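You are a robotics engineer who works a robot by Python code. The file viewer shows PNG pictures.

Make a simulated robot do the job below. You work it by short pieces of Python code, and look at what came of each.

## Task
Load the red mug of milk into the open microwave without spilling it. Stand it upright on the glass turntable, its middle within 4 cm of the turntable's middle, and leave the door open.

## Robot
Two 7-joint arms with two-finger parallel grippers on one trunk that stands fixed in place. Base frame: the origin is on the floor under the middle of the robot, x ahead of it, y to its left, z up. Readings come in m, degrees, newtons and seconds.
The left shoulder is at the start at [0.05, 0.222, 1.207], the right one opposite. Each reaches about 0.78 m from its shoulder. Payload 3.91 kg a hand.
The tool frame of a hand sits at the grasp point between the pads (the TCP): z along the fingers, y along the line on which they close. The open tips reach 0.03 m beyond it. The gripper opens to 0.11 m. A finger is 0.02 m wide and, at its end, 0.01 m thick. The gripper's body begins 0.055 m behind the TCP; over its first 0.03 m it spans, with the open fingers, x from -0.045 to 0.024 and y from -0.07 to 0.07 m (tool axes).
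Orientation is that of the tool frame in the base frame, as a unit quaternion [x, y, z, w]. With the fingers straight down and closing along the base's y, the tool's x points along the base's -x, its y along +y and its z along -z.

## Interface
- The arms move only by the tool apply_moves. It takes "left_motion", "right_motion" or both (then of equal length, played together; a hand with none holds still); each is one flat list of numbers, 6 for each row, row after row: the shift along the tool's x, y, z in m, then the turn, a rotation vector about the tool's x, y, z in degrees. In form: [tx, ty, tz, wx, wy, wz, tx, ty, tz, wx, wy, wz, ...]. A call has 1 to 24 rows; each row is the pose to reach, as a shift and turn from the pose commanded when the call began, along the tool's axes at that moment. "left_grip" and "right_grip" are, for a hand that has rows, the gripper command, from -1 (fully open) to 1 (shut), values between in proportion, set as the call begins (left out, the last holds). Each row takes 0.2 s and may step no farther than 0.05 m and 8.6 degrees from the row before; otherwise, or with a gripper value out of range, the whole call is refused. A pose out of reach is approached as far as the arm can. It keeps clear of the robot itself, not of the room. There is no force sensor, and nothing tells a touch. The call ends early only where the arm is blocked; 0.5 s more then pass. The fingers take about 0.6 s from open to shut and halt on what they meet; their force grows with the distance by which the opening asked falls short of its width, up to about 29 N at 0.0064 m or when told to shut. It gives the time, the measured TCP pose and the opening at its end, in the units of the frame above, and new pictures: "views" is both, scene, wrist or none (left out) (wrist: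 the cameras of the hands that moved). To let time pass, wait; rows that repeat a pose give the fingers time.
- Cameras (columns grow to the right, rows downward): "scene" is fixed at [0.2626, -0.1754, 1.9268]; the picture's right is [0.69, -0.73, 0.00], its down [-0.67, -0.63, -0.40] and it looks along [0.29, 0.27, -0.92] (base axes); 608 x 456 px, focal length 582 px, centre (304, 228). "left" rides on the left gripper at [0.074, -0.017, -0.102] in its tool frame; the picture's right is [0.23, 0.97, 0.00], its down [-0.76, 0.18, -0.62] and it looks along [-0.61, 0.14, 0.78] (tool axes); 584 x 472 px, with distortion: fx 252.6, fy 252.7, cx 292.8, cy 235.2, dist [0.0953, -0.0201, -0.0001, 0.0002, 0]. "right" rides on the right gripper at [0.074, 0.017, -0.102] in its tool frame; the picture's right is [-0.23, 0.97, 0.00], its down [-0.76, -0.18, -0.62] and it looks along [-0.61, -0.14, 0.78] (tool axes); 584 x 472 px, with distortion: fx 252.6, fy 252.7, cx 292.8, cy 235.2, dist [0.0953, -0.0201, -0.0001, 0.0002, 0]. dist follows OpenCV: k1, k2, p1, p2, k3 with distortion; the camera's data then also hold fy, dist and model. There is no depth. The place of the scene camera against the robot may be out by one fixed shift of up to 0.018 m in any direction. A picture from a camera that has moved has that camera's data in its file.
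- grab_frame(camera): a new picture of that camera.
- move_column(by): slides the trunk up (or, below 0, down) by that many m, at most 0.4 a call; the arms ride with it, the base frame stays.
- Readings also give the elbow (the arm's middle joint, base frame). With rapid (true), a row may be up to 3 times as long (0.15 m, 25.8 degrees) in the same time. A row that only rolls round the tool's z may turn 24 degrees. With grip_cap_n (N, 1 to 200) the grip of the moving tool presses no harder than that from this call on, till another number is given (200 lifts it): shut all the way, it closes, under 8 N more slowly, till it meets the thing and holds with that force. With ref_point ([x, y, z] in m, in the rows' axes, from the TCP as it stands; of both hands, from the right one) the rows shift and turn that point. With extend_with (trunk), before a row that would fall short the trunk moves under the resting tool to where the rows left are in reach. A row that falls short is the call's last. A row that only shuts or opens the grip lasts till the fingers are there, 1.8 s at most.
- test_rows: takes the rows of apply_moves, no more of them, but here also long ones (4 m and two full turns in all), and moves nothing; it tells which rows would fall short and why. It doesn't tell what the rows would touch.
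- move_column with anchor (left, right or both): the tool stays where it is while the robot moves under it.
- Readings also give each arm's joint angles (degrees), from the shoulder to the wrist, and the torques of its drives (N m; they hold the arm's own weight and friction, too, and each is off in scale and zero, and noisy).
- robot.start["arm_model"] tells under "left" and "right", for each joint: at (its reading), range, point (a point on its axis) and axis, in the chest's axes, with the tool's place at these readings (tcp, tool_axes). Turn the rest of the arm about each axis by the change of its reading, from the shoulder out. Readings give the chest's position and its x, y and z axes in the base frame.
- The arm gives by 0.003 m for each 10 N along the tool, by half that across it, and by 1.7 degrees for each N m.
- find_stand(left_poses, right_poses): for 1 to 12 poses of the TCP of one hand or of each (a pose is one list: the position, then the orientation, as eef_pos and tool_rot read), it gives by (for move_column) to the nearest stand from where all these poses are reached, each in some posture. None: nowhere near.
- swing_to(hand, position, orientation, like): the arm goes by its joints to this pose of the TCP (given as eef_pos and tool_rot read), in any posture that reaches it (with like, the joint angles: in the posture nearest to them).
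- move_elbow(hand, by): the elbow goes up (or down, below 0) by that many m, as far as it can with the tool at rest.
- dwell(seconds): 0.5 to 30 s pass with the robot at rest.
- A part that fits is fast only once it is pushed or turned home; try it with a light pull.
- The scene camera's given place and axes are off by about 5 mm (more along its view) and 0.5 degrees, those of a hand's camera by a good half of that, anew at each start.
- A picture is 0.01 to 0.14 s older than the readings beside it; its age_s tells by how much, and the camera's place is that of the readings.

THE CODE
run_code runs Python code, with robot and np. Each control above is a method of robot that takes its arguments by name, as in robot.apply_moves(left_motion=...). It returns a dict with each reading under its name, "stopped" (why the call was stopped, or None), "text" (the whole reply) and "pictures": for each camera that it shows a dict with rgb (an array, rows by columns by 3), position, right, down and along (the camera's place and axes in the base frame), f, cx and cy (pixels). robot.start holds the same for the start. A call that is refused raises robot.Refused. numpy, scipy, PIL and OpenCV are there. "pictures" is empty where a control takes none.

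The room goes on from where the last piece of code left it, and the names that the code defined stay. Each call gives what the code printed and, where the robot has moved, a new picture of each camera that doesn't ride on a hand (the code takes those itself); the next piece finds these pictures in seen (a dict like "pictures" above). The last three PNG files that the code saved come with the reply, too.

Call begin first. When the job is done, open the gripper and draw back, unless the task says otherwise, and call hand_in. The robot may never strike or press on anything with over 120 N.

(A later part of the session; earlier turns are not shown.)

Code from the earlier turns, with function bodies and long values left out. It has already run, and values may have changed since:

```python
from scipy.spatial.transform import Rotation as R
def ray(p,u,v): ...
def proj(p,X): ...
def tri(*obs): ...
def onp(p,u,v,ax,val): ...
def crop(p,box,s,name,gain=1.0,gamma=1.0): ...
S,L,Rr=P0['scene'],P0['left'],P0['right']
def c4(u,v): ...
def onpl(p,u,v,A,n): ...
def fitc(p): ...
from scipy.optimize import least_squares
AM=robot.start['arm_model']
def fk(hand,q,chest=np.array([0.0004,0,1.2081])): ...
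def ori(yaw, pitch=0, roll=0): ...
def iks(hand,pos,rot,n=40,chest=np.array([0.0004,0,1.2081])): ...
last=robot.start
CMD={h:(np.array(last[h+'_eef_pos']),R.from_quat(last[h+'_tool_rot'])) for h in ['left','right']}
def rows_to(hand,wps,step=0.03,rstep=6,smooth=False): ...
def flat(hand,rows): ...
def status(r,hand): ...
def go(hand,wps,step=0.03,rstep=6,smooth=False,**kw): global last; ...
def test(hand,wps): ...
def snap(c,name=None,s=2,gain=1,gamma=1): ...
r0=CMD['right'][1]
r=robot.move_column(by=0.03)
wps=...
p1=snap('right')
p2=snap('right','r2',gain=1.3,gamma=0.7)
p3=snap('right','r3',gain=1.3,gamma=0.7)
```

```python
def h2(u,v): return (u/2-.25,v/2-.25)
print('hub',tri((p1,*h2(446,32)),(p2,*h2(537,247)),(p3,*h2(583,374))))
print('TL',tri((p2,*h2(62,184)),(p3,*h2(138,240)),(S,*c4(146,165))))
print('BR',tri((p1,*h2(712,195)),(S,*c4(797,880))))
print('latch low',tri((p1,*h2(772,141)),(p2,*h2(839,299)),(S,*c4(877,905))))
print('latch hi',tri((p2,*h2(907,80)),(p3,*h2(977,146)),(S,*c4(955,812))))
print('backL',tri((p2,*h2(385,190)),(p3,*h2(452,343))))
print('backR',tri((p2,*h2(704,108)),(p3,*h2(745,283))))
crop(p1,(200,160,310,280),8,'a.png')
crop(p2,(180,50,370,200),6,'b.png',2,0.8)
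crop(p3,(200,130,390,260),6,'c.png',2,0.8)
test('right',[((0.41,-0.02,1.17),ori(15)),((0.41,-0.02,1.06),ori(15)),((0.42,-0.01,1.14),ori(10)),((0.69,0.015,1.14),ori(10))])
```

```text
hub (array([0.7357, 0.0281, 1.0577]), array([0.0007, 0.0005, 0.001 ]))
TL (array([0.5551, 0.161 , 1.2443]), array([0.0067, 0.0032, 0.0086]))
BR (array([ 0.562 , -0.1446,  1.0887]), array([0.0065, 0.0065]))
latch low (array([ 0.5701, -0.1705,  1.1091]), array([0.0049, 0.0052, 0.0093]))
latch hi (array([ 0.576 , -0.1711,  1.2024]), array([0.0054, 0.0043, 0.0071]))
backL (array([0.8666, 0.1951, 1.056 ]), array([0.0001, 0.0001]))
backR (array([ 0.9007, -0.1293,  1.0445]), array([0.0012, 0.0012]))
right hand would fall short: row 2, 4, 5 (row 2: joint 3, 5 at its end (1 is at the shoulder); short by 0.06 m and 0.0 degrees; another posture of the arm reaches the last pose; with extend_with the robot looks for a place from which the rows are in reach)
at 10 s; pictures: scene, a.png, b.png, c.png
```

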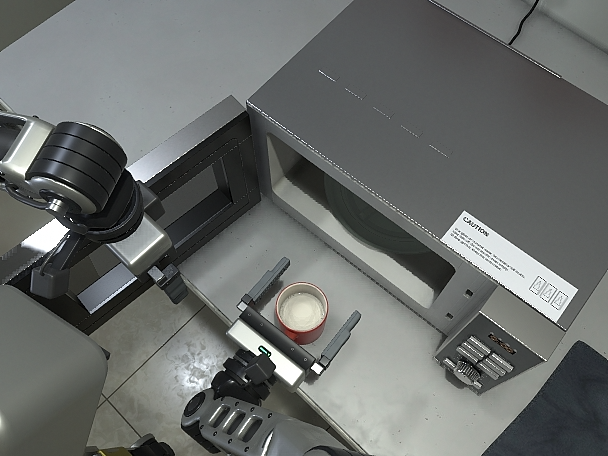

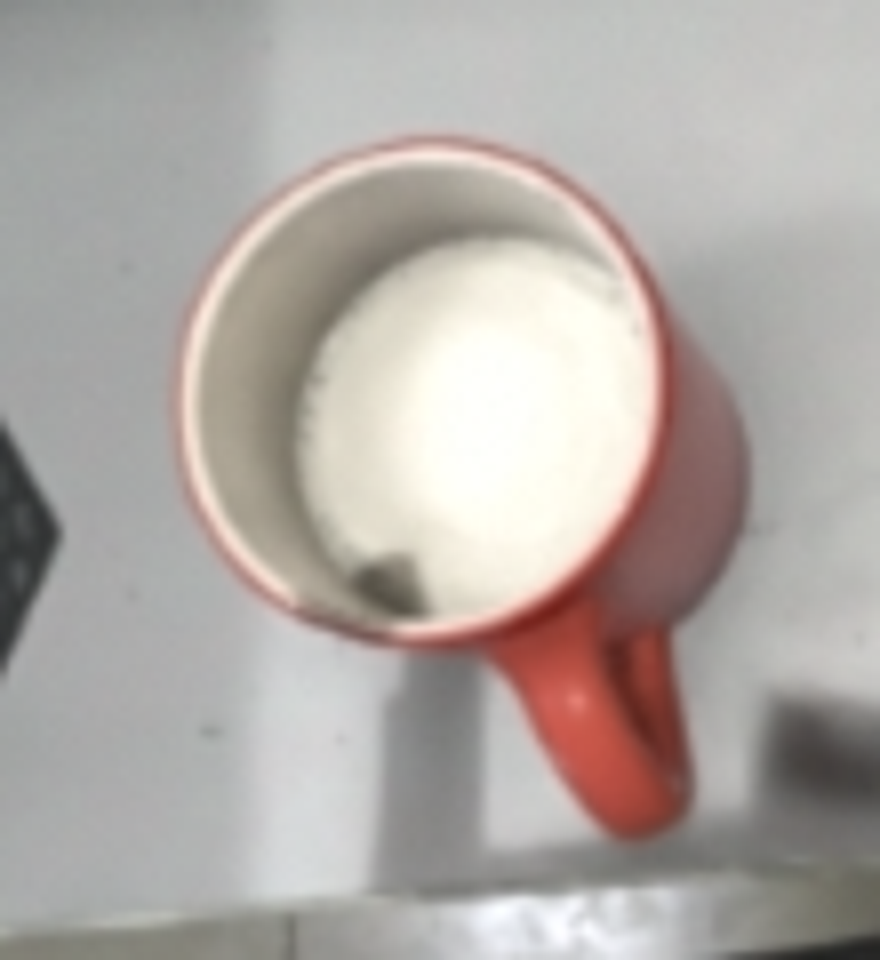

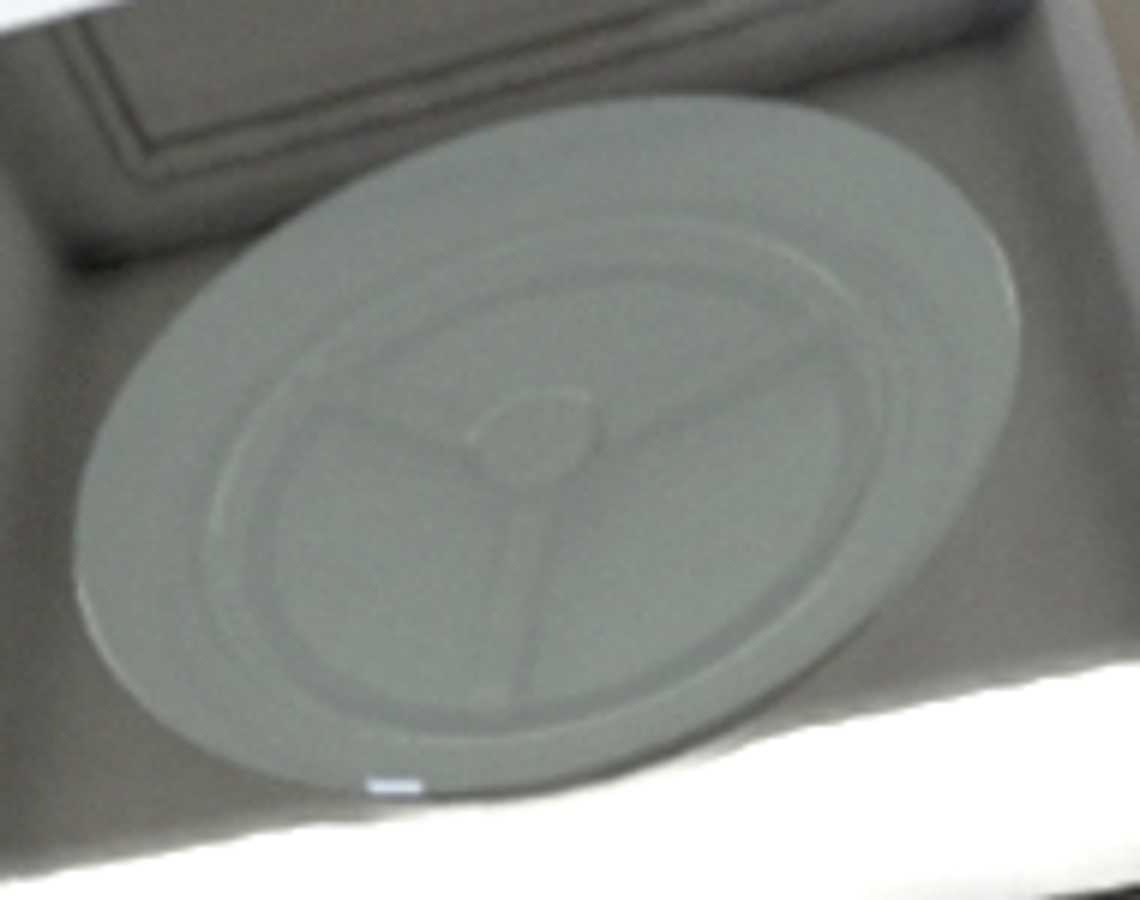

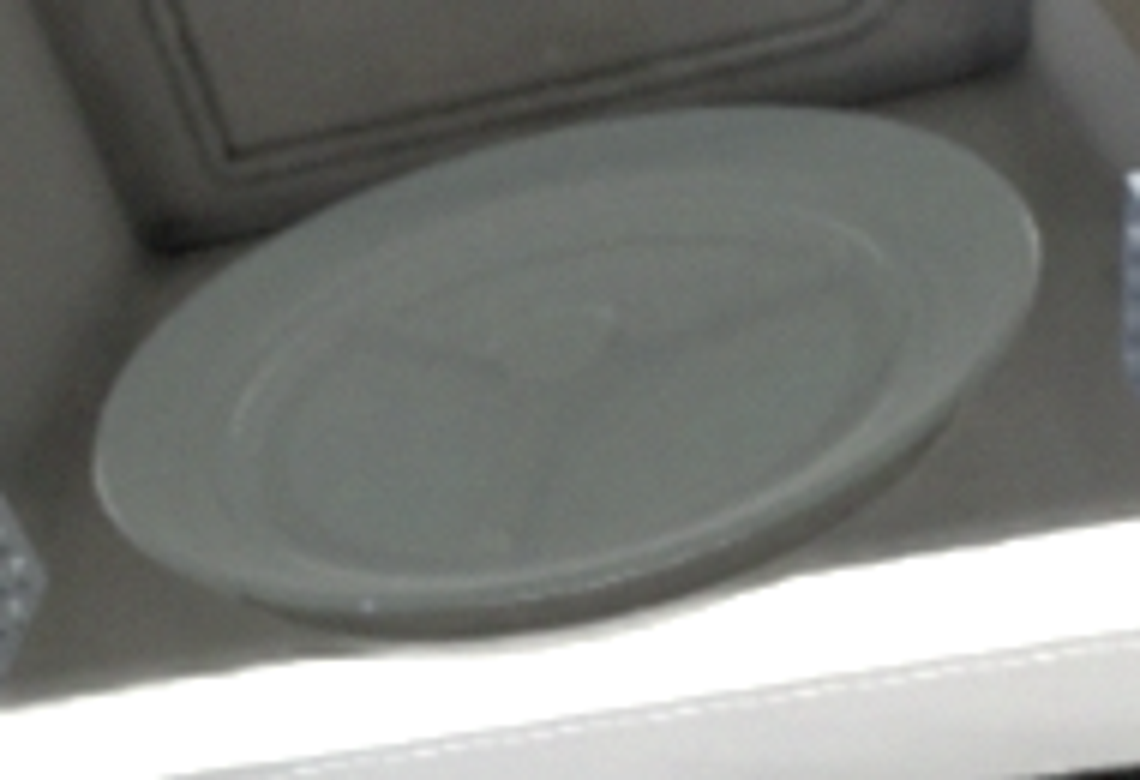

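```python
CH=np.array(last['chest position'])
GP=np.array([[x,y,z] for x,y,z in [(0,.065,.03),(0,-.065,.03),(.024,.08,-.055),(.024,-.08,-.055),(-.045,.07,-.055),(-.045,-.07,-.055),(.03,.07,-.12),(.03,-.07,-.12),(-.045,0,-.14),(.10,.017,-.11),(0,0,0)]])
def boxd(P,lo,hi):
    return np.linalg.norm(np.maximum(np.maximum(np.array(lo)-P,P-np.array(hi)),0),axis=1)
BOX={'table':((.35,-1,0.9),(1.2,1,1.015)),'mw':((.52,-.32,1),(1,.23,1.30)),'mug':((.35,-.06,1),(.48,.04,1.115)),'door':((.15,.18,1),(.56,.28,1.29)),'lefth':((.22,.04,1.29),(.38,.22,1.6)),'body':((-.2,-.15,0.5),(.14,.15,1.7))}
def clear(q):
    p,M,pts=fk('right',q,CH);P=p+GP@M.T
    A=np.array([pts[3]+(pts[5]-pts[3])*s for s in (0,.33,.66,1)])
    return {k:min(boxd(P,*b).min(),boxd(A,*b).min()-.05) for k,b in BOX.items()}
def pathinfo(qa,qb):
    qa,qb=np.array(qa,float),np.array(qb,float)
    pa,pb=fk('right',qa,CH)[0],fk('right',qb,CH)[0];cl={};dev=0;zmin=9
    for s in np.linspace(0,1,21):
        q=qa+(qb-qa)*s;c=clear(q);p=fk('right',q,CH)[0]
        for k in c: cl[k]=round(min(cl.get(k,9),c[k]),3)
        t=np.clip((p-pa)@(pb-pa)/((pb-pa)@(pb-pa)+1e-9),0,1);dev=max(dev,np.linalg.norm(p-pa-t*(pb-pa)));zmin=min(zmin,p[2])
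    return cl,round(dev,3),round(min(pa[2],pb[2])-zmin,3)
def ikn(pos,rot,q0,w=0.002):
    rg=np.array(AM['right']['range']);q0=np.clip(np.array(q0,float),rg[:,0]+.1,rg[:,1]-.1)
    def f(q):
        p,M,_=fk('right',q,CH);return np.r_[(p-pos)*10,3*(R.from_matrix(M)*rot.inv()).as_rotvec(),w*np.radians(q-q0)]
    s=least_squares(f,q0,bounds=(rg[:,0],rg[:,1]));return s.x,np.linalg.norm(s.fun[:6])
qa,e=ikn(np.array([.38,-.25,1.36]),ori(20,50),[150,31,-115,127,-89,65,89]);print(qa,e,fk('right',qa,CH)[2][3])
for pos,o in [((.46,-.15,1.42),ori(20,-10)),((.46,-.12,1.40),ori(30,0)),((.45,-.2,1.45),ori(20,0)),((.44,-.06,1.25),ori(15,0))]:
    qb,e=ikn(np.array(pos),o,[90,35,-90,125,-10,-90,-85],0.01);print(pos,np.round(qb),e,fk('right',qb,CH)[2][3]);print('   ',pathinfo(qa,qb))
```

```text
[ 155.7558   66.1578 -107.2899  114.1515  -68.1048   83.691    30.8254] 3.0013131081764913e-06 [ 0.1111 -0.4875  1.3595]
(0.46, -0.15, 1.42) [ 109.   61.  -75.  131.   29.  -54. -104.] 0.00010360582701175589 [ 0.1994 -0.4741  1.2943]
    ({'table': np.float64(0.267), 'mw': np.float64(0.098), 'mug': np.float64(0.24), 'door': np.float64(0.247), 'lefth': np.float64(0.055), 'body': np.float64(0.095)}, np.float64(0.156), np.float64(0.0))
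(0.46, -0.12, 1.4) [ 109.   59.  -73.  127.   48.  -48. -116.] 0.00015249621944163369 [ 0.2063 -0.4694  1.2963]
    ({'table': np.float64(0.266), 'mw': np.float64(0.091), 'mug': np.float64(0.24), 'door': np.float64(0.25), 'lefth': np.float64(0.056), 'body': np.float64(0.094)}, np.float64(0.161), np.float64(0.0))
(0.45, -0.2, 1.45) [ 109.   66.  -62.  124.   59.  -57. -128.] 0.0001560048500634341 [ 0.1766 -0.487   1.2915]
    ({'table': np.float64(0.276), 'mw': np.float64(0.103), 'mug': np.float64(0.247), 'door': np.float64(0.273), 'lefth': np.float64(0.083), 'body': np.float64(0.083)}, np.float64(0.187), np.float64(0.0))
(0.44, -0.06, 1.25) [ 92.  39. -89. 140.   3. -86. -90.] 2.4216467719518917e-05 [ 0.2921 -0.3958  1.2473]
    ({'table': np.float64(0.189), 'mw': np.float64(0.024), 'mug': np.float64(0.09), 'door': np.float64(0.143), 'lefth': np.float64(0.0), 'body': np.float64(0.066)}, np.float64(0.165), np.float64(0.0))
at 10 s; pictures: none, as the robot has not moved
```

```python
wps=[((0.42,-0.05,1.24),ori(5,22)),((0.40,-0.10,1.29),ori(5,42)),((0.39,-0.28,1.36),ori(15,45))]
test('right',wps)
go('right',wps[:2],step=0.03,rstep=7)
p4=snap('right','r4')
go('right',wps[2:],step=0.03,rstep=7)
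qa=np.array(last['right_joint angles'])
for pos,o in [((.46,-.2,1.42),ori(20,-10)),((.46,-.2,1.42),ori(15,0)),((.45,-.2,1.45),ori(20,0)),((.46,-.16,1.42),ori(15,0))]:
    qb,e=ikn(np.array(pos),o,[95,45,-80,125,10,-75,-100],0.01);print(pos,np.round(qb),e,fk('right',qb,CH)[2][3]);print('   ',pathinfo(qa,qb))
```

```text
every row is in reach
right t 12.4 pos [ 0.4006 -0.0995  1.29  ] ypr [ 4.8 42.2 -0.2] open 0.11 stopped None 
  q [150.4, 37.0, -111.0, 126.9, -89.7, 69.7, 84.6] tq [7.02, -0.72, 3.93, -4.81, -0.63, 0.05, 0.02] elbow [0.1797, -0.3846, 1.4513] chest [0.0011, 0.0002, 1.2381]
right t 14.2 pos [ 0.3894 -0.2811  1.3599] ypr [15.4 44.9  0.1] open 0.11 stopped None 
  q [150.8, 72.3, -101.4, 116.0, -75.5, 84.6, 32.2] tq [5.13, -6.04, 4.44, -2.97, -0.41, -0.71, 0.03] elbow [0.1055, -0.4991, 1.3305] chest [0.0008, -0.0, 1.2371]
(0.46, -0.2, 1.42) [ 105.   71.  -70.  130.   35.  -45. -111.] 7.878650770771552e-05 [ 0.1593 -0.4978  1.2725]
    ({'table': np.float64(0.27), 'mw': np.float64(0.093), 'mug': np.float64(0.249), 'door': np.float64(0.278), 'lefth': np.float64(0.098), 'body': np.float64(0.102)}, np.float64(0.16), np.float64(0.0))
(0.46, -0.2, 1.42) [ 108.   66.  -66.  128.   49.  -60. -120.] 8.160658219802809e-05 [ 0.1798 -0.4864  1.2866]
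    ({'table': np.float64(0.271), 'mw': np.float64(0.096), 'mug': np.float64(0.254), 'door': np.float64(0.282), 'lefth': np.float64(0.092), 'body': np.float64(0.092)}, np.float64(0.186), np.float64(0.0))
(0.45, -0.2, 1.45) [ 109.   66.  -61.  124.   59.  -57. -128.] 0.00010535907525202737 [ 0.1774 -0.4868  1.2907]
    ({'table': np.float64(0.275), 'mw': np.float64(0.098), 'mug': np.float64(0.257), 'door': np.float64(0.29), 'lefth': np.float64(0.1), 'body': np.float64(0.082)}, np.float64(0.179), np.float64(0.0))
(0.46, -0.16, 1.42) [ 108.   57.  -66.  128.   44.  -67. -115.] 6.203204915127871e-05 [ 0.2138 -0.4638  1.2989]
    ({'table': np.float64(0.265), 'mw': np.float64(0.096), 'mug': np.float64(0.254), 'door': np.float64(0.271), 'lefth': np.float64(0.071), 'body': np.float64(0.086)}, np.float64(0.181), np.float64(0.0))
at 14 s; pictures: scene, r4.png
```

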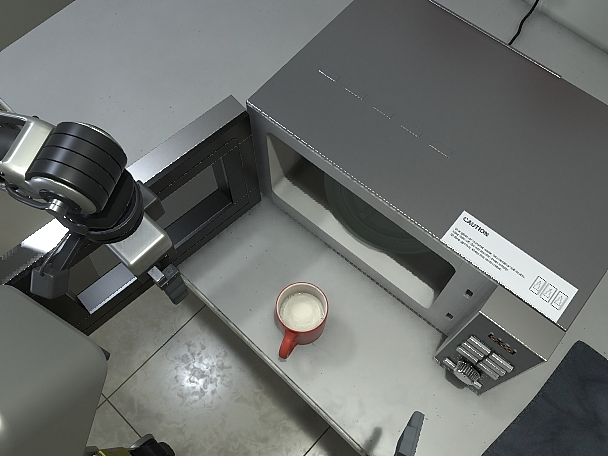

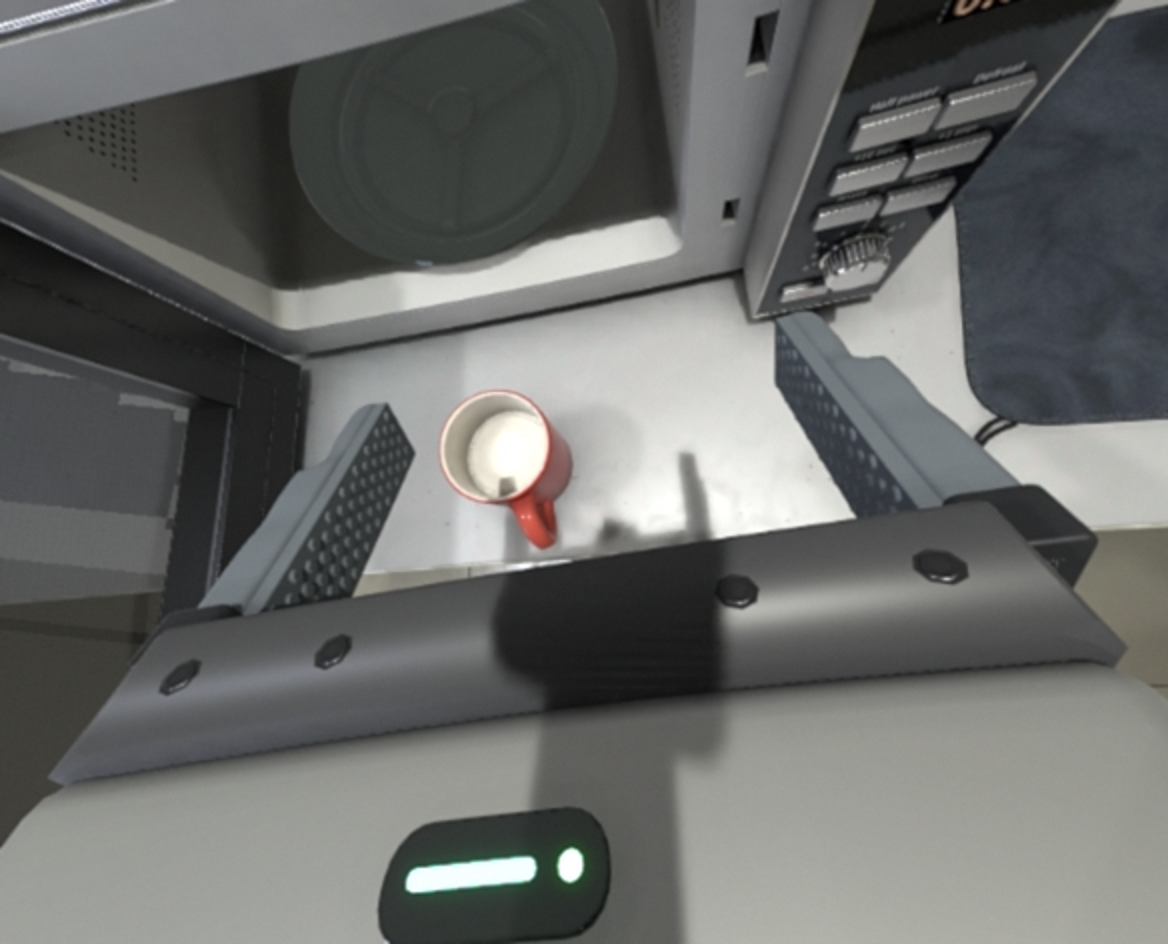

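```python
pos,o=np.array([.46,-.2,1.42]),ori(20,-10)
r=robot.swing_to(hand='right',position=list(pos),orientation=list(o.as_quat()),like=[105,71,-70,130,35,-45,-111]);last=r
status(r,'right');CMD['right']=(pos,o)
p5=snap('right','r5')
test('right',[((0.45,-0.10,1.36),ori(15,0)),((0.44,-0.04,1.25),ori(15,0)),((0.41,-0.02,1.17),ori(15)),((0.41,-0.02,1.06),ori(15)),((0.42,-0.01,1.14),ori(10)),((0.70,0.025,1.14),ori(10))])
```

```text
Traceback (most recent call last):
  File "code12", line 3, in <module>
    r=robot.swing_to(hand='right',position=list(pos),orientation=list(o.as_quat()),like=[105,71,-70,130,35,-45,-111]);last=r
Refused: it found no way there; nothing moved
at 14 s; pictures: scene
```

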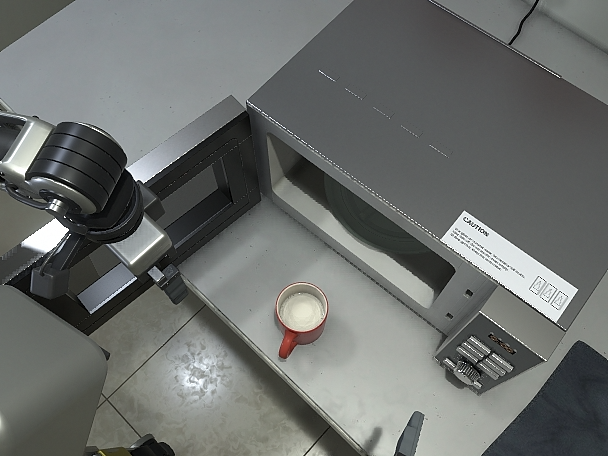

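```python
def swingq(q):
    global last
    q=np.array(q,float);p,M,_=fk('right',q,np.array(last['chest position']));o=R.from_matrix(M)
    print('to',np.round(q),p,pathinfo(last['right_joint angles'],q))
    r=robot.swing_to(hand='right',position=[float(x) for x in p],orientation=[float(x) for x in o.as_quat()],like=[float(x) for x in q]);last=r
    status(r,'right');CMD['right']=(p,o)
qb=np.array([105,71,-70,130,35,-45,-111.])
for s in [0.35,0.6]:
    swingq(qa+(qb-qa)*s)
```

```text
to [135.  72. -90. 121. -37.  39. -18.] [ 0.3438 -0.1202  1.4227] ({'table': np.float64(0.322), 'mw': np.float64(0.093), 'mug': np.float64(0.248), 'door': np.float64(0.279), 'lefth': np.float64(0.111), 'body': np.float64(0.107)}, np.float64(0.024), np.float64(0.0))
right t 15.8 pos [ 0.3436 -0.1198  1.4225] ypr [68.6 10.9 -2.8] open 0.11 stopped None 
  q [129.3, 71.6, -84.2, 120.8, -39.9, 40.4, -15.2] tq [6.54, -4.4, 4.79, -3.64, 0.03, -1.08, 0.09] elbow [0.1364, -0.4981, 1.3102] chest [0.0007, -0.0, 1.2371]
to [123.  72. -83. 124.  -9.   7. -54.] [ 0.3544 -0.1175  1.4963] ({'table': np.float64(0.303), 'mw': np.float64(0.159), 'mug': np.float64(0.301), 'door': np.float64(0.279), 'lefth': np.float64(0.099), 'body': np.float64(0.101)}, np.float64(0.016), np.float64(0.0))
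right t 17.2 pos [ 0.3552 -0.1167  1.4966] ypr [ 66.8 -19.8  -8.2] open 0.11 stopped None 
  q [120.2, 71.2, -79.3, 124.1, -15.1, 7.4, -48.5] tq [6.09, -3.13, 4.85, -3.55, 0.02, -0.63, 0.02] elbow [0.1463, -0.4961, 1.2978] chest [0.0007, 0.0001, 1.2375]
at 17 s; pictures: scene
```

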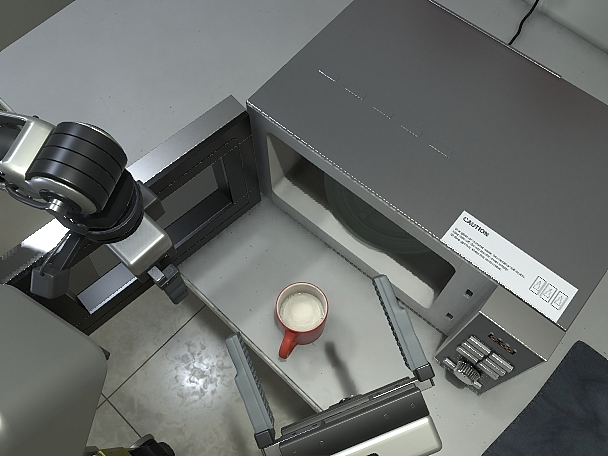

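```python
swingq([112,68,-76,126,10,-25,-80])
swingq([105,64,-72,129,30,-52,-105])
test('right',[((0.45,-0.10,1.36),ori(15,0)),((0.44,-0.04,1.25),ori(15,0)),((0.41,-0.02,1.17),ori(15)),((0.41,-0.02,1.06),ori(15)),((0.42,-0.01,1.14),ori(10)),((0.70,0.025,1.14),ori(10))])
```

```text
to [112.  68. -76. 126.  10. -25. -80.] [ 0.4308 -0.1564  1.494 ] ({'table': np.float64(0.28), 'mw': np.float64(0.143), 'mug': np.float64(0.307), 'door': np.float64(0.319), 'lefth': np.float64(0.104), 'body': np.float64(0.11)}, np.float64(0.013), np.float64(0.0))
right t 18.5 pos [ 0.4319 -0.1568  1.4933] ypr [ 37.9 -27.5   2.9] open 0.11 stopped None 
  q [109.7, 67.8, -73.8, 125.9, 10.4, -24.8, -81.2] tq [8.25, -1.17, 4.74, -2.61, -0.46, 0.0, 0.09] elbow [0.1715, -0.4892, 1.2875] chest [0.0003, 0.0001, 1.2387]
to [ 105.   64.  -72.  129.   30.  -52. -105.] [ 0.4759 -0.176   1.4162] ({'table': np.float64(0.26), 'mw': np.float64(0.09), 'mug': np.float64(0.257), 'door': np.float64(0.312), 'lefth': np.float64(0.134), 'body': np.float64(0.128)}, np.float64(0.007), np.float64(0.0))
right t 19.8 pos [ 0.4767 -0.1763  1.4151] ypr [18.2 -8.9  2.8] open 0.11 stopped None 
  q [106.3, 63.6, -72.5, 128.3, 31.1, -51.9, -105.4] tq [8.97, -1.35, 4.91, -2.26, -0.67, 0.26, 0.06] elbow [0.1897, -0.48, 1.2793] chest [0.0001, 0.0005, 1.2326]
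every row is in reach
at 20 s; pictures: scene
```

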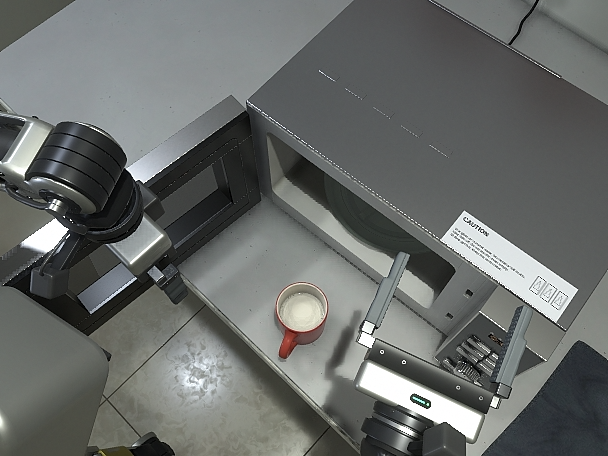

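```python
go('right',[((0.45,-0.11,1.36),ori(12,0)),((0.44,-0.06,1.27),ori(10,0))],step=0.03)
p5=snap('right','r5',gain=1.3,gamma=0.7)
go('right',[((0.47,0.04,1.18),ori(5,0))],step=0.03)
p6=snap('right','r6',gain=1.3,gamma=0.7)
go('right',[((0.47,-0.06,1.18),ori(15,0))],step=0.03)
p7=snap('right','r7',gain=1.3,gamma=0.7)
```

```text
right t 21.9 pos [ 0.4402 -0.0591  1.2681] ypr [10.1 -0.1 -0. ] open 0.11 stopped None 
  q [97.7, 35.2, -87.8, 138.9, 8.9, -93.8, -89.6] tq [10.17, 0.67, 5.31, -1.53, -0.9, 0.1, 0.02] elbow [0.3009, -0.3756, 1.2677] chest [0.0002, 0.0005, 1.2323]
right t 23.3 pos [0.4716 0.0394 1.1796] ypr [ 4.9 -0.1 -0.3] open 0.11 stopped None 
  q [87.4, 10.3, -99.3, 116.7, -5.2, -101.9, -82.5] tq [11.41, 0.29, 5.66, 0.19, -0.87, -0.02, 0.05] elbow [0.3466, -0.2551, 1.2187] chest [0.0011, -0.0002, 1.2374]
right t 24.5 pos [ 0.4704 -0.0612  1.1812] ypr [15.4 -0.1 -0.1] open 0.11 stopped None 
  q [90.1, 39.2, -103.6, 133.6, -11.3, -80.0, -80.2] tq [10.11, -0.43, 5.67, 0.0, -1.0, -0.29, 0.06] elbow [0.2923, -0.3953, 1.2357] chest [0.0011, -0.0, 1.2373]
at 24 s; pictures: scene, r5.png, r6.png, r7.png
```

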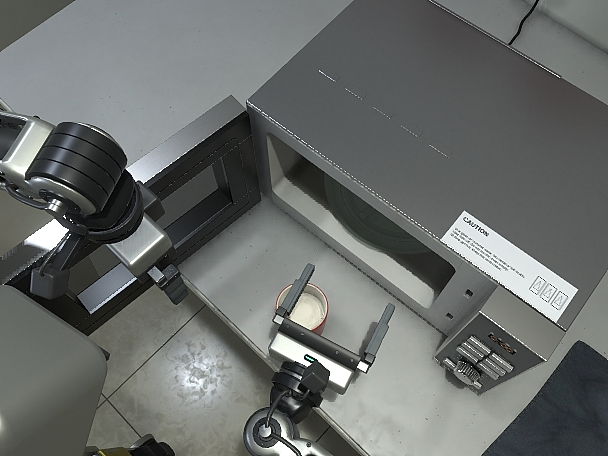

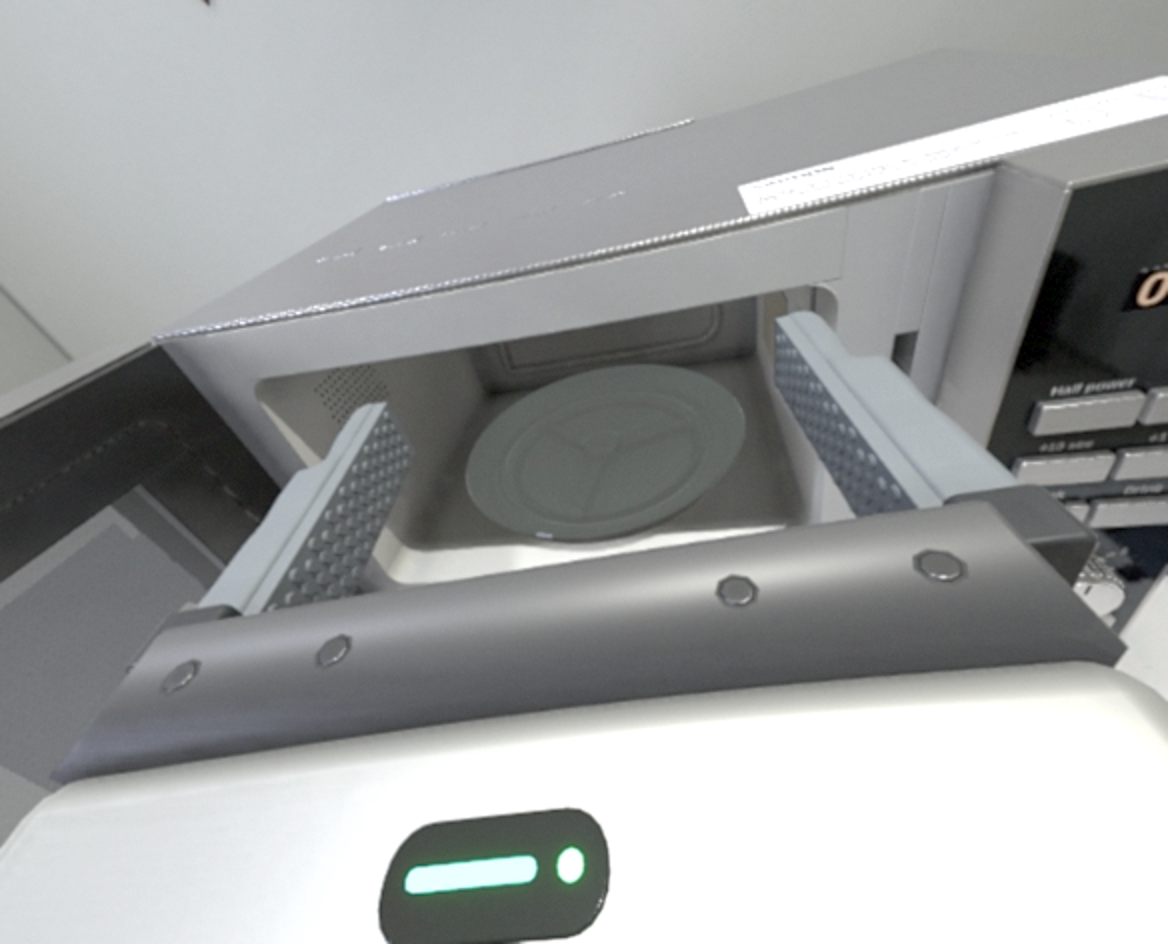

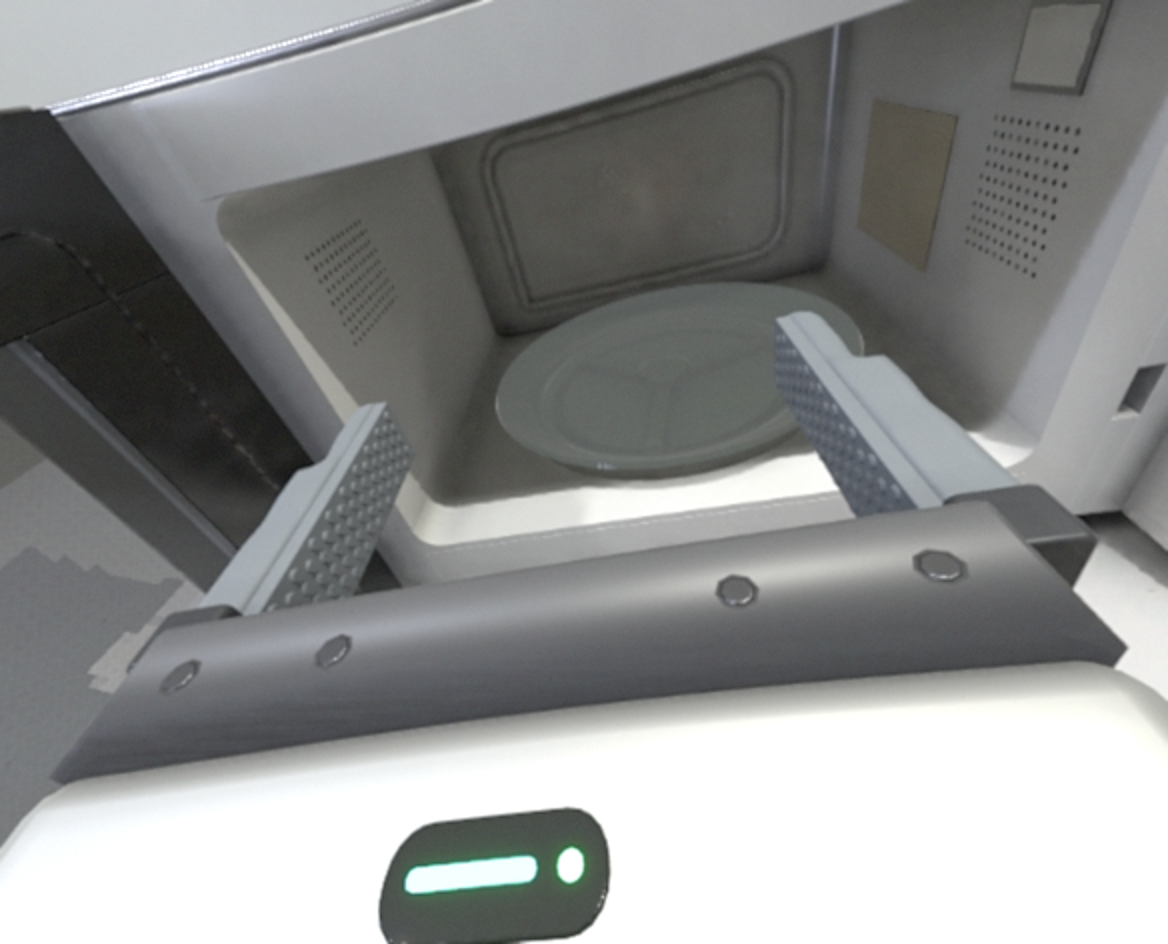

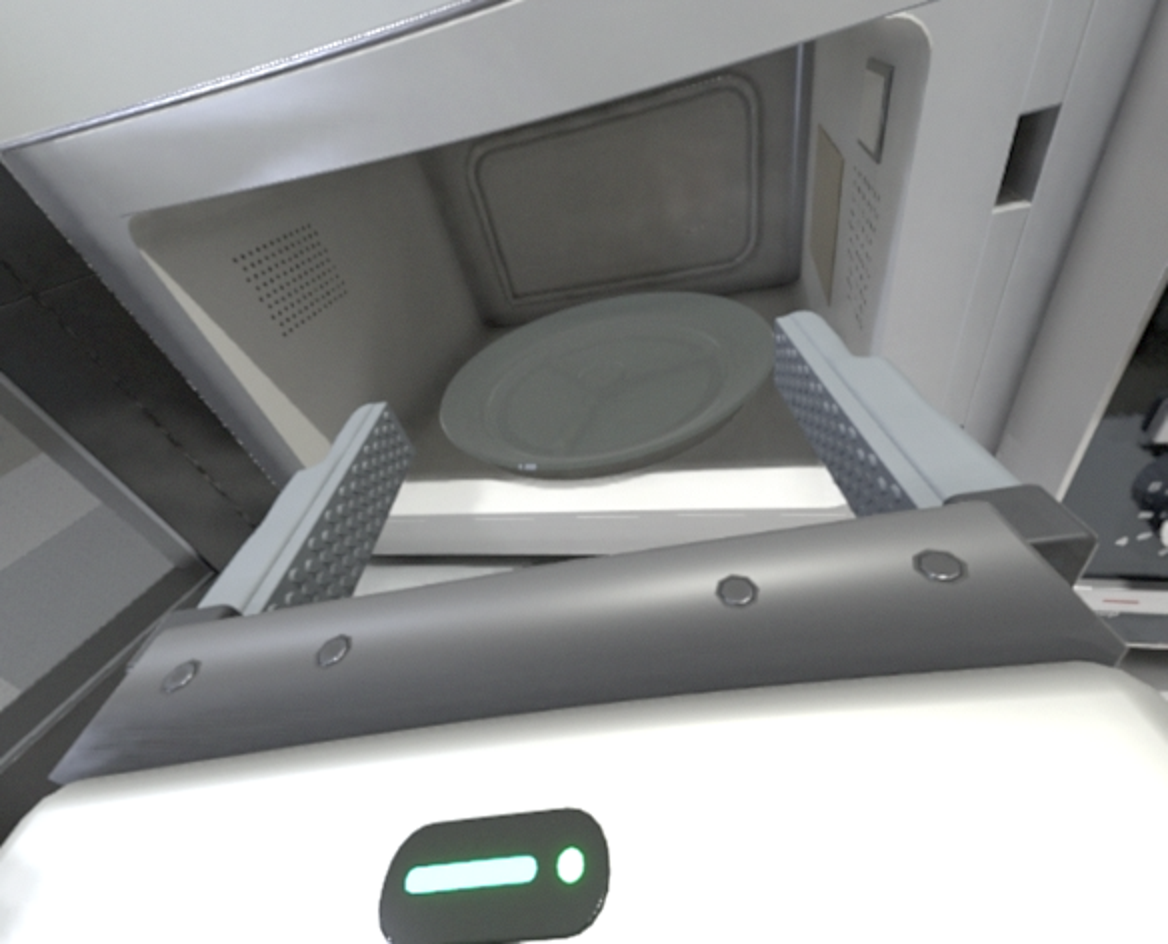

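```python
V={'R0':Rr,'p1':p1,'p2':p2,'p3':p3,'p4':p4,'p5':p5,'p6':p6,'p7':p7,'S':S,'L':L}
def cs(x0,y0,s): return lambda u,v:(x0+u/s-.5,y0+v/s-.5)
f1=cs(200,160,8);f2=cs(180,50,6);f3=cs(200,130,6);fs=cs(250,260,8);fr=cs(310,150,8)
H=lambda u,v:(u/2-.5,v/2-.5)
obs={'tt':{'p2':[f2(*q) for q in [(75,560),(110,410),(280,225),(480,125),(690,94),(900,140),(1020,320),(960,490),(800,675),(450,796),(200,750)]],
 'p3':[f3(*q) for q in [(94,470),(160,340),(400,175),(740,104),(950,140),(1042,250),(990,355),(700,548),(430,610),(200,582)]],
 'p1':[H(*q) for q in [(262,50),(285,135),(350,195),(430,214),(530,182),(600,100),(633,20)]],
 'p4':[H(*q) for q in [(290,130),(310,200),(370,253),(440,265),(530,232),(595,160),(617,75)]],
 'p5':[H(*q) for q in [(467,478),(500,415),(570,376),(640,364),(710,381),(745,425),(715,480),(560,539),(490,518)]],
 'p6':[H(*q) for q in [(496,402),(530,345),(620,300),(725,282),(820,298),(540,452)]],
 'p7':[H(*q) for q in [(440,412),(475,355),(570,307),(670,292),(750,310),(480,457)]],
 'S':[c4(*q) for q in [(377,350),(385,430),(420,510),(500,590),(600,640),(700,657),(790,650)]]},
'mug':{'p1':[f1(*q) for q in [(172,400),(240,218),(430,135),(600,200),(678,380),(620,550),(420,648),(235,565)]],
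 'S':[fs(*q) for q in [(205,380),(265,232),(420,172),(570,235),(630,375),(565,525),(420,585),(270,530)]],
 'R0':[fr(*q) for q in [(248,600),(310,475),(490,400),(610,432),(658,525),(590,660),(420,728),(290,685)]],
 'p4':[H(*q) for q in [(440,448),(456,408),(498,390),(536,406),(552,445),(537,485),(495,504),(457,488)]],
 'p2':[H(*q) for q in [(487,555),(510,502),(565,478),(612,495),(633,540)]]},
'top':{'p2':[H(120,172),H(400,100),H(680,14)],'p3':[H(200,225),H(500,148),H(800,57)],'p5':[H(300,373),H(550,333),H(780,291)],'p6':[H(260,186),H(550,113),H(850,20)],'p7':[H(180,204),H(500,132),H(820,37)],'p4':[H(50,121),H(400,36)],'S':[c4(200,195),c4(500,412),c4(860,672)]},
'bot':{'p1':[H(320,284),H(500,247),H(680,205)],'p2':[H(430,420),H(600,388),H(760,358)],'p3':[H(420,523),H(600,496),H(800,466)],'p6':[H(480,542),H(650,519),H(820,496)],'p7':[H(420,516),H(600,514),H(830,507)],'p4':[H(330,325),H(500,293),H(650,260)],'S':[c4(220,450),c4(500,665),c4(760,862)]}}
pts={'latchlo':{'p1':H(772,141),'p2':H(839,299),'p4':H(731,210),'p6':H(1141,391),'S':c4(877,905)},
'latchhi':{'p2':H(907,80),'p3':H(977,146),'p4':H(762,41),'p7':H(1028,158),'S':c4(955,812)},
'hub':{'p1':H(446,32),'p2':f2(537,437),'p3':f3(555,342),'p4':H(452,108),'p5':H(600,437),'p6':H(665,369)},
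'panel':{'p1':H(786,271),'p4':H(752,319),'R0':H(545,501),'S':c4(817,1070),'L':H(147,382)},
'mica':{'p2':H(745,158),'p3':H(791,291),'p6':H(925,269),'p7':H(829,304)},
'topL':{'p3':H(0,177),'p5':H(155,341),'p6':H(50,112),'p7':H(2,151),'S':c4(68,47)}}
def corr(p,e,scene=False):
    Rc=np.stack([p['right'],p['down'],p['along']],1);q=dict(p)
    q['position']=p['position']+Rc@e[:3];Rn=Rc@R.from_rotvec(e[3:]).as_matrix()
    q['right'],q['down'],q['along']=Rn.T;return q
names=list(pts)
def unpack(x):
    E={k:corr(v,x[6:12] if k=='S' else x[12:18] if k=='L' else x[:6]) for k,v in V.items()}
    return E,x[18:22],x[22:26],x[26:30],x[30:].reshape(-1,3)
th=np.linspace(0,2*np.pi,361)
def circ(c): return np.c_[c[0]+c[3]*np.cos(th),c[1]+c[3]*np.sin(th),c[2]+0*th]
def line(f,z): y=np.linspace(-.2,.22,100);return np.c_[f[0]-np.tan(f[1])*y,y,z+0*y]
def dcurve(C,q):
    out=[]
    for u in q:
        i=np.argmin(((C[:-1]+C[1:])/2-u).__pow__(2).sum(1));t=C[i+1]-C[i];t/=np.linalg.norm(t);w=u-C[i];out.append(t[0]*w[1]-t[1]*w[0])
    return out
def res(x,verbose=False):
    E,tt,mg,fr_,X=unpack(x);r=[]
    for k,C in [('tt',circ(tt)),('mug',circ(mg)),('top',line(fr_,fr_[2])),('bot',line(fr_,fr_[3]))]:
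        for v,q in obs[k].items():
            d=dcurve(proj(E[v],C),np.array(q));r+=d
            if verbose: print(k,v,np.round(d,1))
    for i,k in enumerate(names):
        for v,q in pts[k].items():
            d=proj(E[v],X[i])[0]-q;r+=list(d)
            if verbose: print(k,v,np.round(d,1))
    pr=np.r_[[.003]*3,[.006]*3,[.012]*3,[.009]*3,[.003]*3,[.006]*3]
    return np.r_[r,0.7*x[:18]/pr]
x0=np.r_[np.zeros(18),.72,.025,1.07,.13,.428,-.014,1.108,.038,.56,.06,1.24,1.05,np.concatenate([tri(*[(V[v],*q) for v,q in pts[k].items()])[0] for k in names])]
sol=least_squares(res,x0,loss='soft_l1',f_scale=1.0,x_scale=0.01);X=sol.x
res(X,True)
E,tt,mg,fr_,XP=unpack(X);print('cam',X[:6],X[6:12],X[12:18]);print('tt',tt,'mug',mg,'front',fr_,np.degrees(fr_[1]));print(dict(zip(names,XP)))
```

```text
tt p2 [-0.4  0.   0.6  1.   0.7  1.4  1.1 -1.8  0.4  0.1  0.1]
tt p3 [ 0.6 -1.4  0.3  0.2  0.   0.8 -1.1 -0.3  0.5  0.5]
tt p1 [-0.8  0.1 -0.4  0.2  0.4 -2.   0. ]
tt p4 [-0.4  0.   0.3  0.1 -0.5  0.2  0.4]
tt p5 [ 0.4  0.3  0.3  0.1 -1.6  0.  -1.3  0.8  0.7]
tt p6 [-0.  -0.4 -0.6 -0.3 -0.7 -0.4]
tt p7 [ 0.   0.2  0.1 -0.3 -0.6 -0.6]
tt S [-0.6 -0.2  0.5  0.2  0.1 -0.   0.4]
mug p1 [ 0.3  0.4 -0.5 -0.5 -0.   0.3  0.1  0.1]
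mug S [-0.5  0.2  0.4  0.5  0.4 -0.1 -0.2 -0.3]
mug R0 [-0.  -0.3  0.2  0.4 -0.4 -0.5  0.2 -0. ]
mug p4 [-0.3 -0.3 -0.9 -1.  -0.1  0.6  0.2 -0.7]
mug p2 [0.  0.6 0.5 0.3 0.3]
top p2 [-0.3  1.2  2.5]
top p3 [-0.   1.   0.9]
top p5 [ 0.1 -0.  -0.2]
top p6 [-0.4 -1.  -1. ]
top p7 [-0.7 -1.2  0.5]
top p4 [ 0.6 -0.3]
top S [ 0.  -0.1 -0.2]
bot p1 [-0.  -0.3 -0.6]
bot p2 [-0.1  0.5  0.2]
bot p3 [1.8 0.9 0.3]
bot p6 [-0.1 -0.6 -0.6]
bot p7 [ 0.  -0.6  1.4]
bot p4 [-0.1 -0.4  0.1]
bot S [-0.2 -0.8 -0.9]
latchlo p1 [ 0.2 -0.2]
latchlo p2 [-0.2  1.7]
latchlo p4 [0.  0.1]
latchlo p6 [-0.1 -0.6]
latchlo S [0.2 0.2]
latchhi p2 [-0.4  2.4]
latchhi p3 [ 0.1 -0.7]
latchhi p4 [ 0.2 -0.4]
latchhi p7 [ 0.1 -0. ]
latchhi S [ 0.1 -0.1]
hub p1 [ 0.2 -0.9]
hub p2 [-0.6  0.6]
hub p3 [ 0.1 -0.2]
hub p4 [0.1 0.6]
hub p5 [1.3 2.8]
hub p6 [-0.7 -0.9]
panel p1 [0.1 0.1]
panel p4 [ 0.1 -0.7]
panel R0 [-0.4 -0.1]
panel S [-0.6  0.2]
panel L [0.2 0.2]
mica p2 [-0.1  0.8]
mica p3 [-0.  -0.8]
mica p6 [-0.3  0.1]
mica p7 [ 0.4 -0.2]
topL p3 [-0.3  0.4]
topL p5 [ 3.8 -1.1]
topL p6 [-1.8  1.3]
topL p7 [ 0.3 -1.3]
topL S [0.9 0.6]
cam [ 0.0009 -0.0033 -0.0019 -0.0136  0.0024 -0.0008] [ 0.0117 -0.0043 -0.0046  0.0123 -0.0019 -0.0019] [ 0.0025  0.002   0.0023 -0.0043  0.0113 -0.0021]
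tt [0.7307 0.0257 1.0684 0.1331] mug [ 0.4497 -0.0072  1.0897  0.0398] front [0.5827 0.0617 1.2408 1.0453] 3.533723445312603
{'latchlo': array([ 0.5924, -0.1763,  1.0845]), 'latchhi': array([ 0.5928, -0.1761,  1.1974]), 'hub': array([0.7332, 0.0257, 1.0566]), 'panel': array([ 0.5531, -0.199 ,  1.0003]), 'mica': array([ 0.7175, -0.1382,  1.102 ]), 'topL': array([0.5719, 0.2105, 1.2713])}
at 24 s; pictures: none, as the robot has not moved
```

```python
def snap2(c,name=None,**k):
    robot.dwell(seconds=0.5);return snap(c,name,**k)
test('right',[((0.41,-0.02,1.16),ori(15,15)),((0.385,-0.03,1.13),ori(15,10))])
go('right',[((0.42,-0.02,1.17),ori(15,20))],step=0.02,rstep=4)
p8=snap2('right','r8')
go('right',[((0.385,-0.03,1.14),ori(15,10))],step=0.02,rstep=4)
p9=snap2('right','r9')
l9=snap('left','l9')
```

```text
every row is in reach
right t 25.9 pos [ 0.4201 -0.0183  1.1698] ypr [14.9 20.  -0.3] open 0.11 stopped None 
  q [93.4, 27.8, -94.7, 136.8, 20.0, -92.3, -84.8] tq [9.92, -0.14, 5.39, -0.69, -0.93, -0.07, 0.1] elbow [0.3218, -0.3442, 1.254] chest [-0.0006, -0.0003, 1.2426]
right t 27.4 pos [ 0.3834 -0.0307  1.1421] ypr [15.1 10.1 -0.1] open 0.11 stopped None 
  q [87.7, 26.1, -107.1, 143.7, -3.6, -102.0, -78.6] tq [9.48, -0.05, 4.78, 0.62, -1.02, -0.1, 0.08] elbow [0.3254, -0.3336, 1.2248] chest [-0.0006, -0.0003, 1.2427]
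at 28 s; pictures: scene, r8.png, r9.png, l9.png
```

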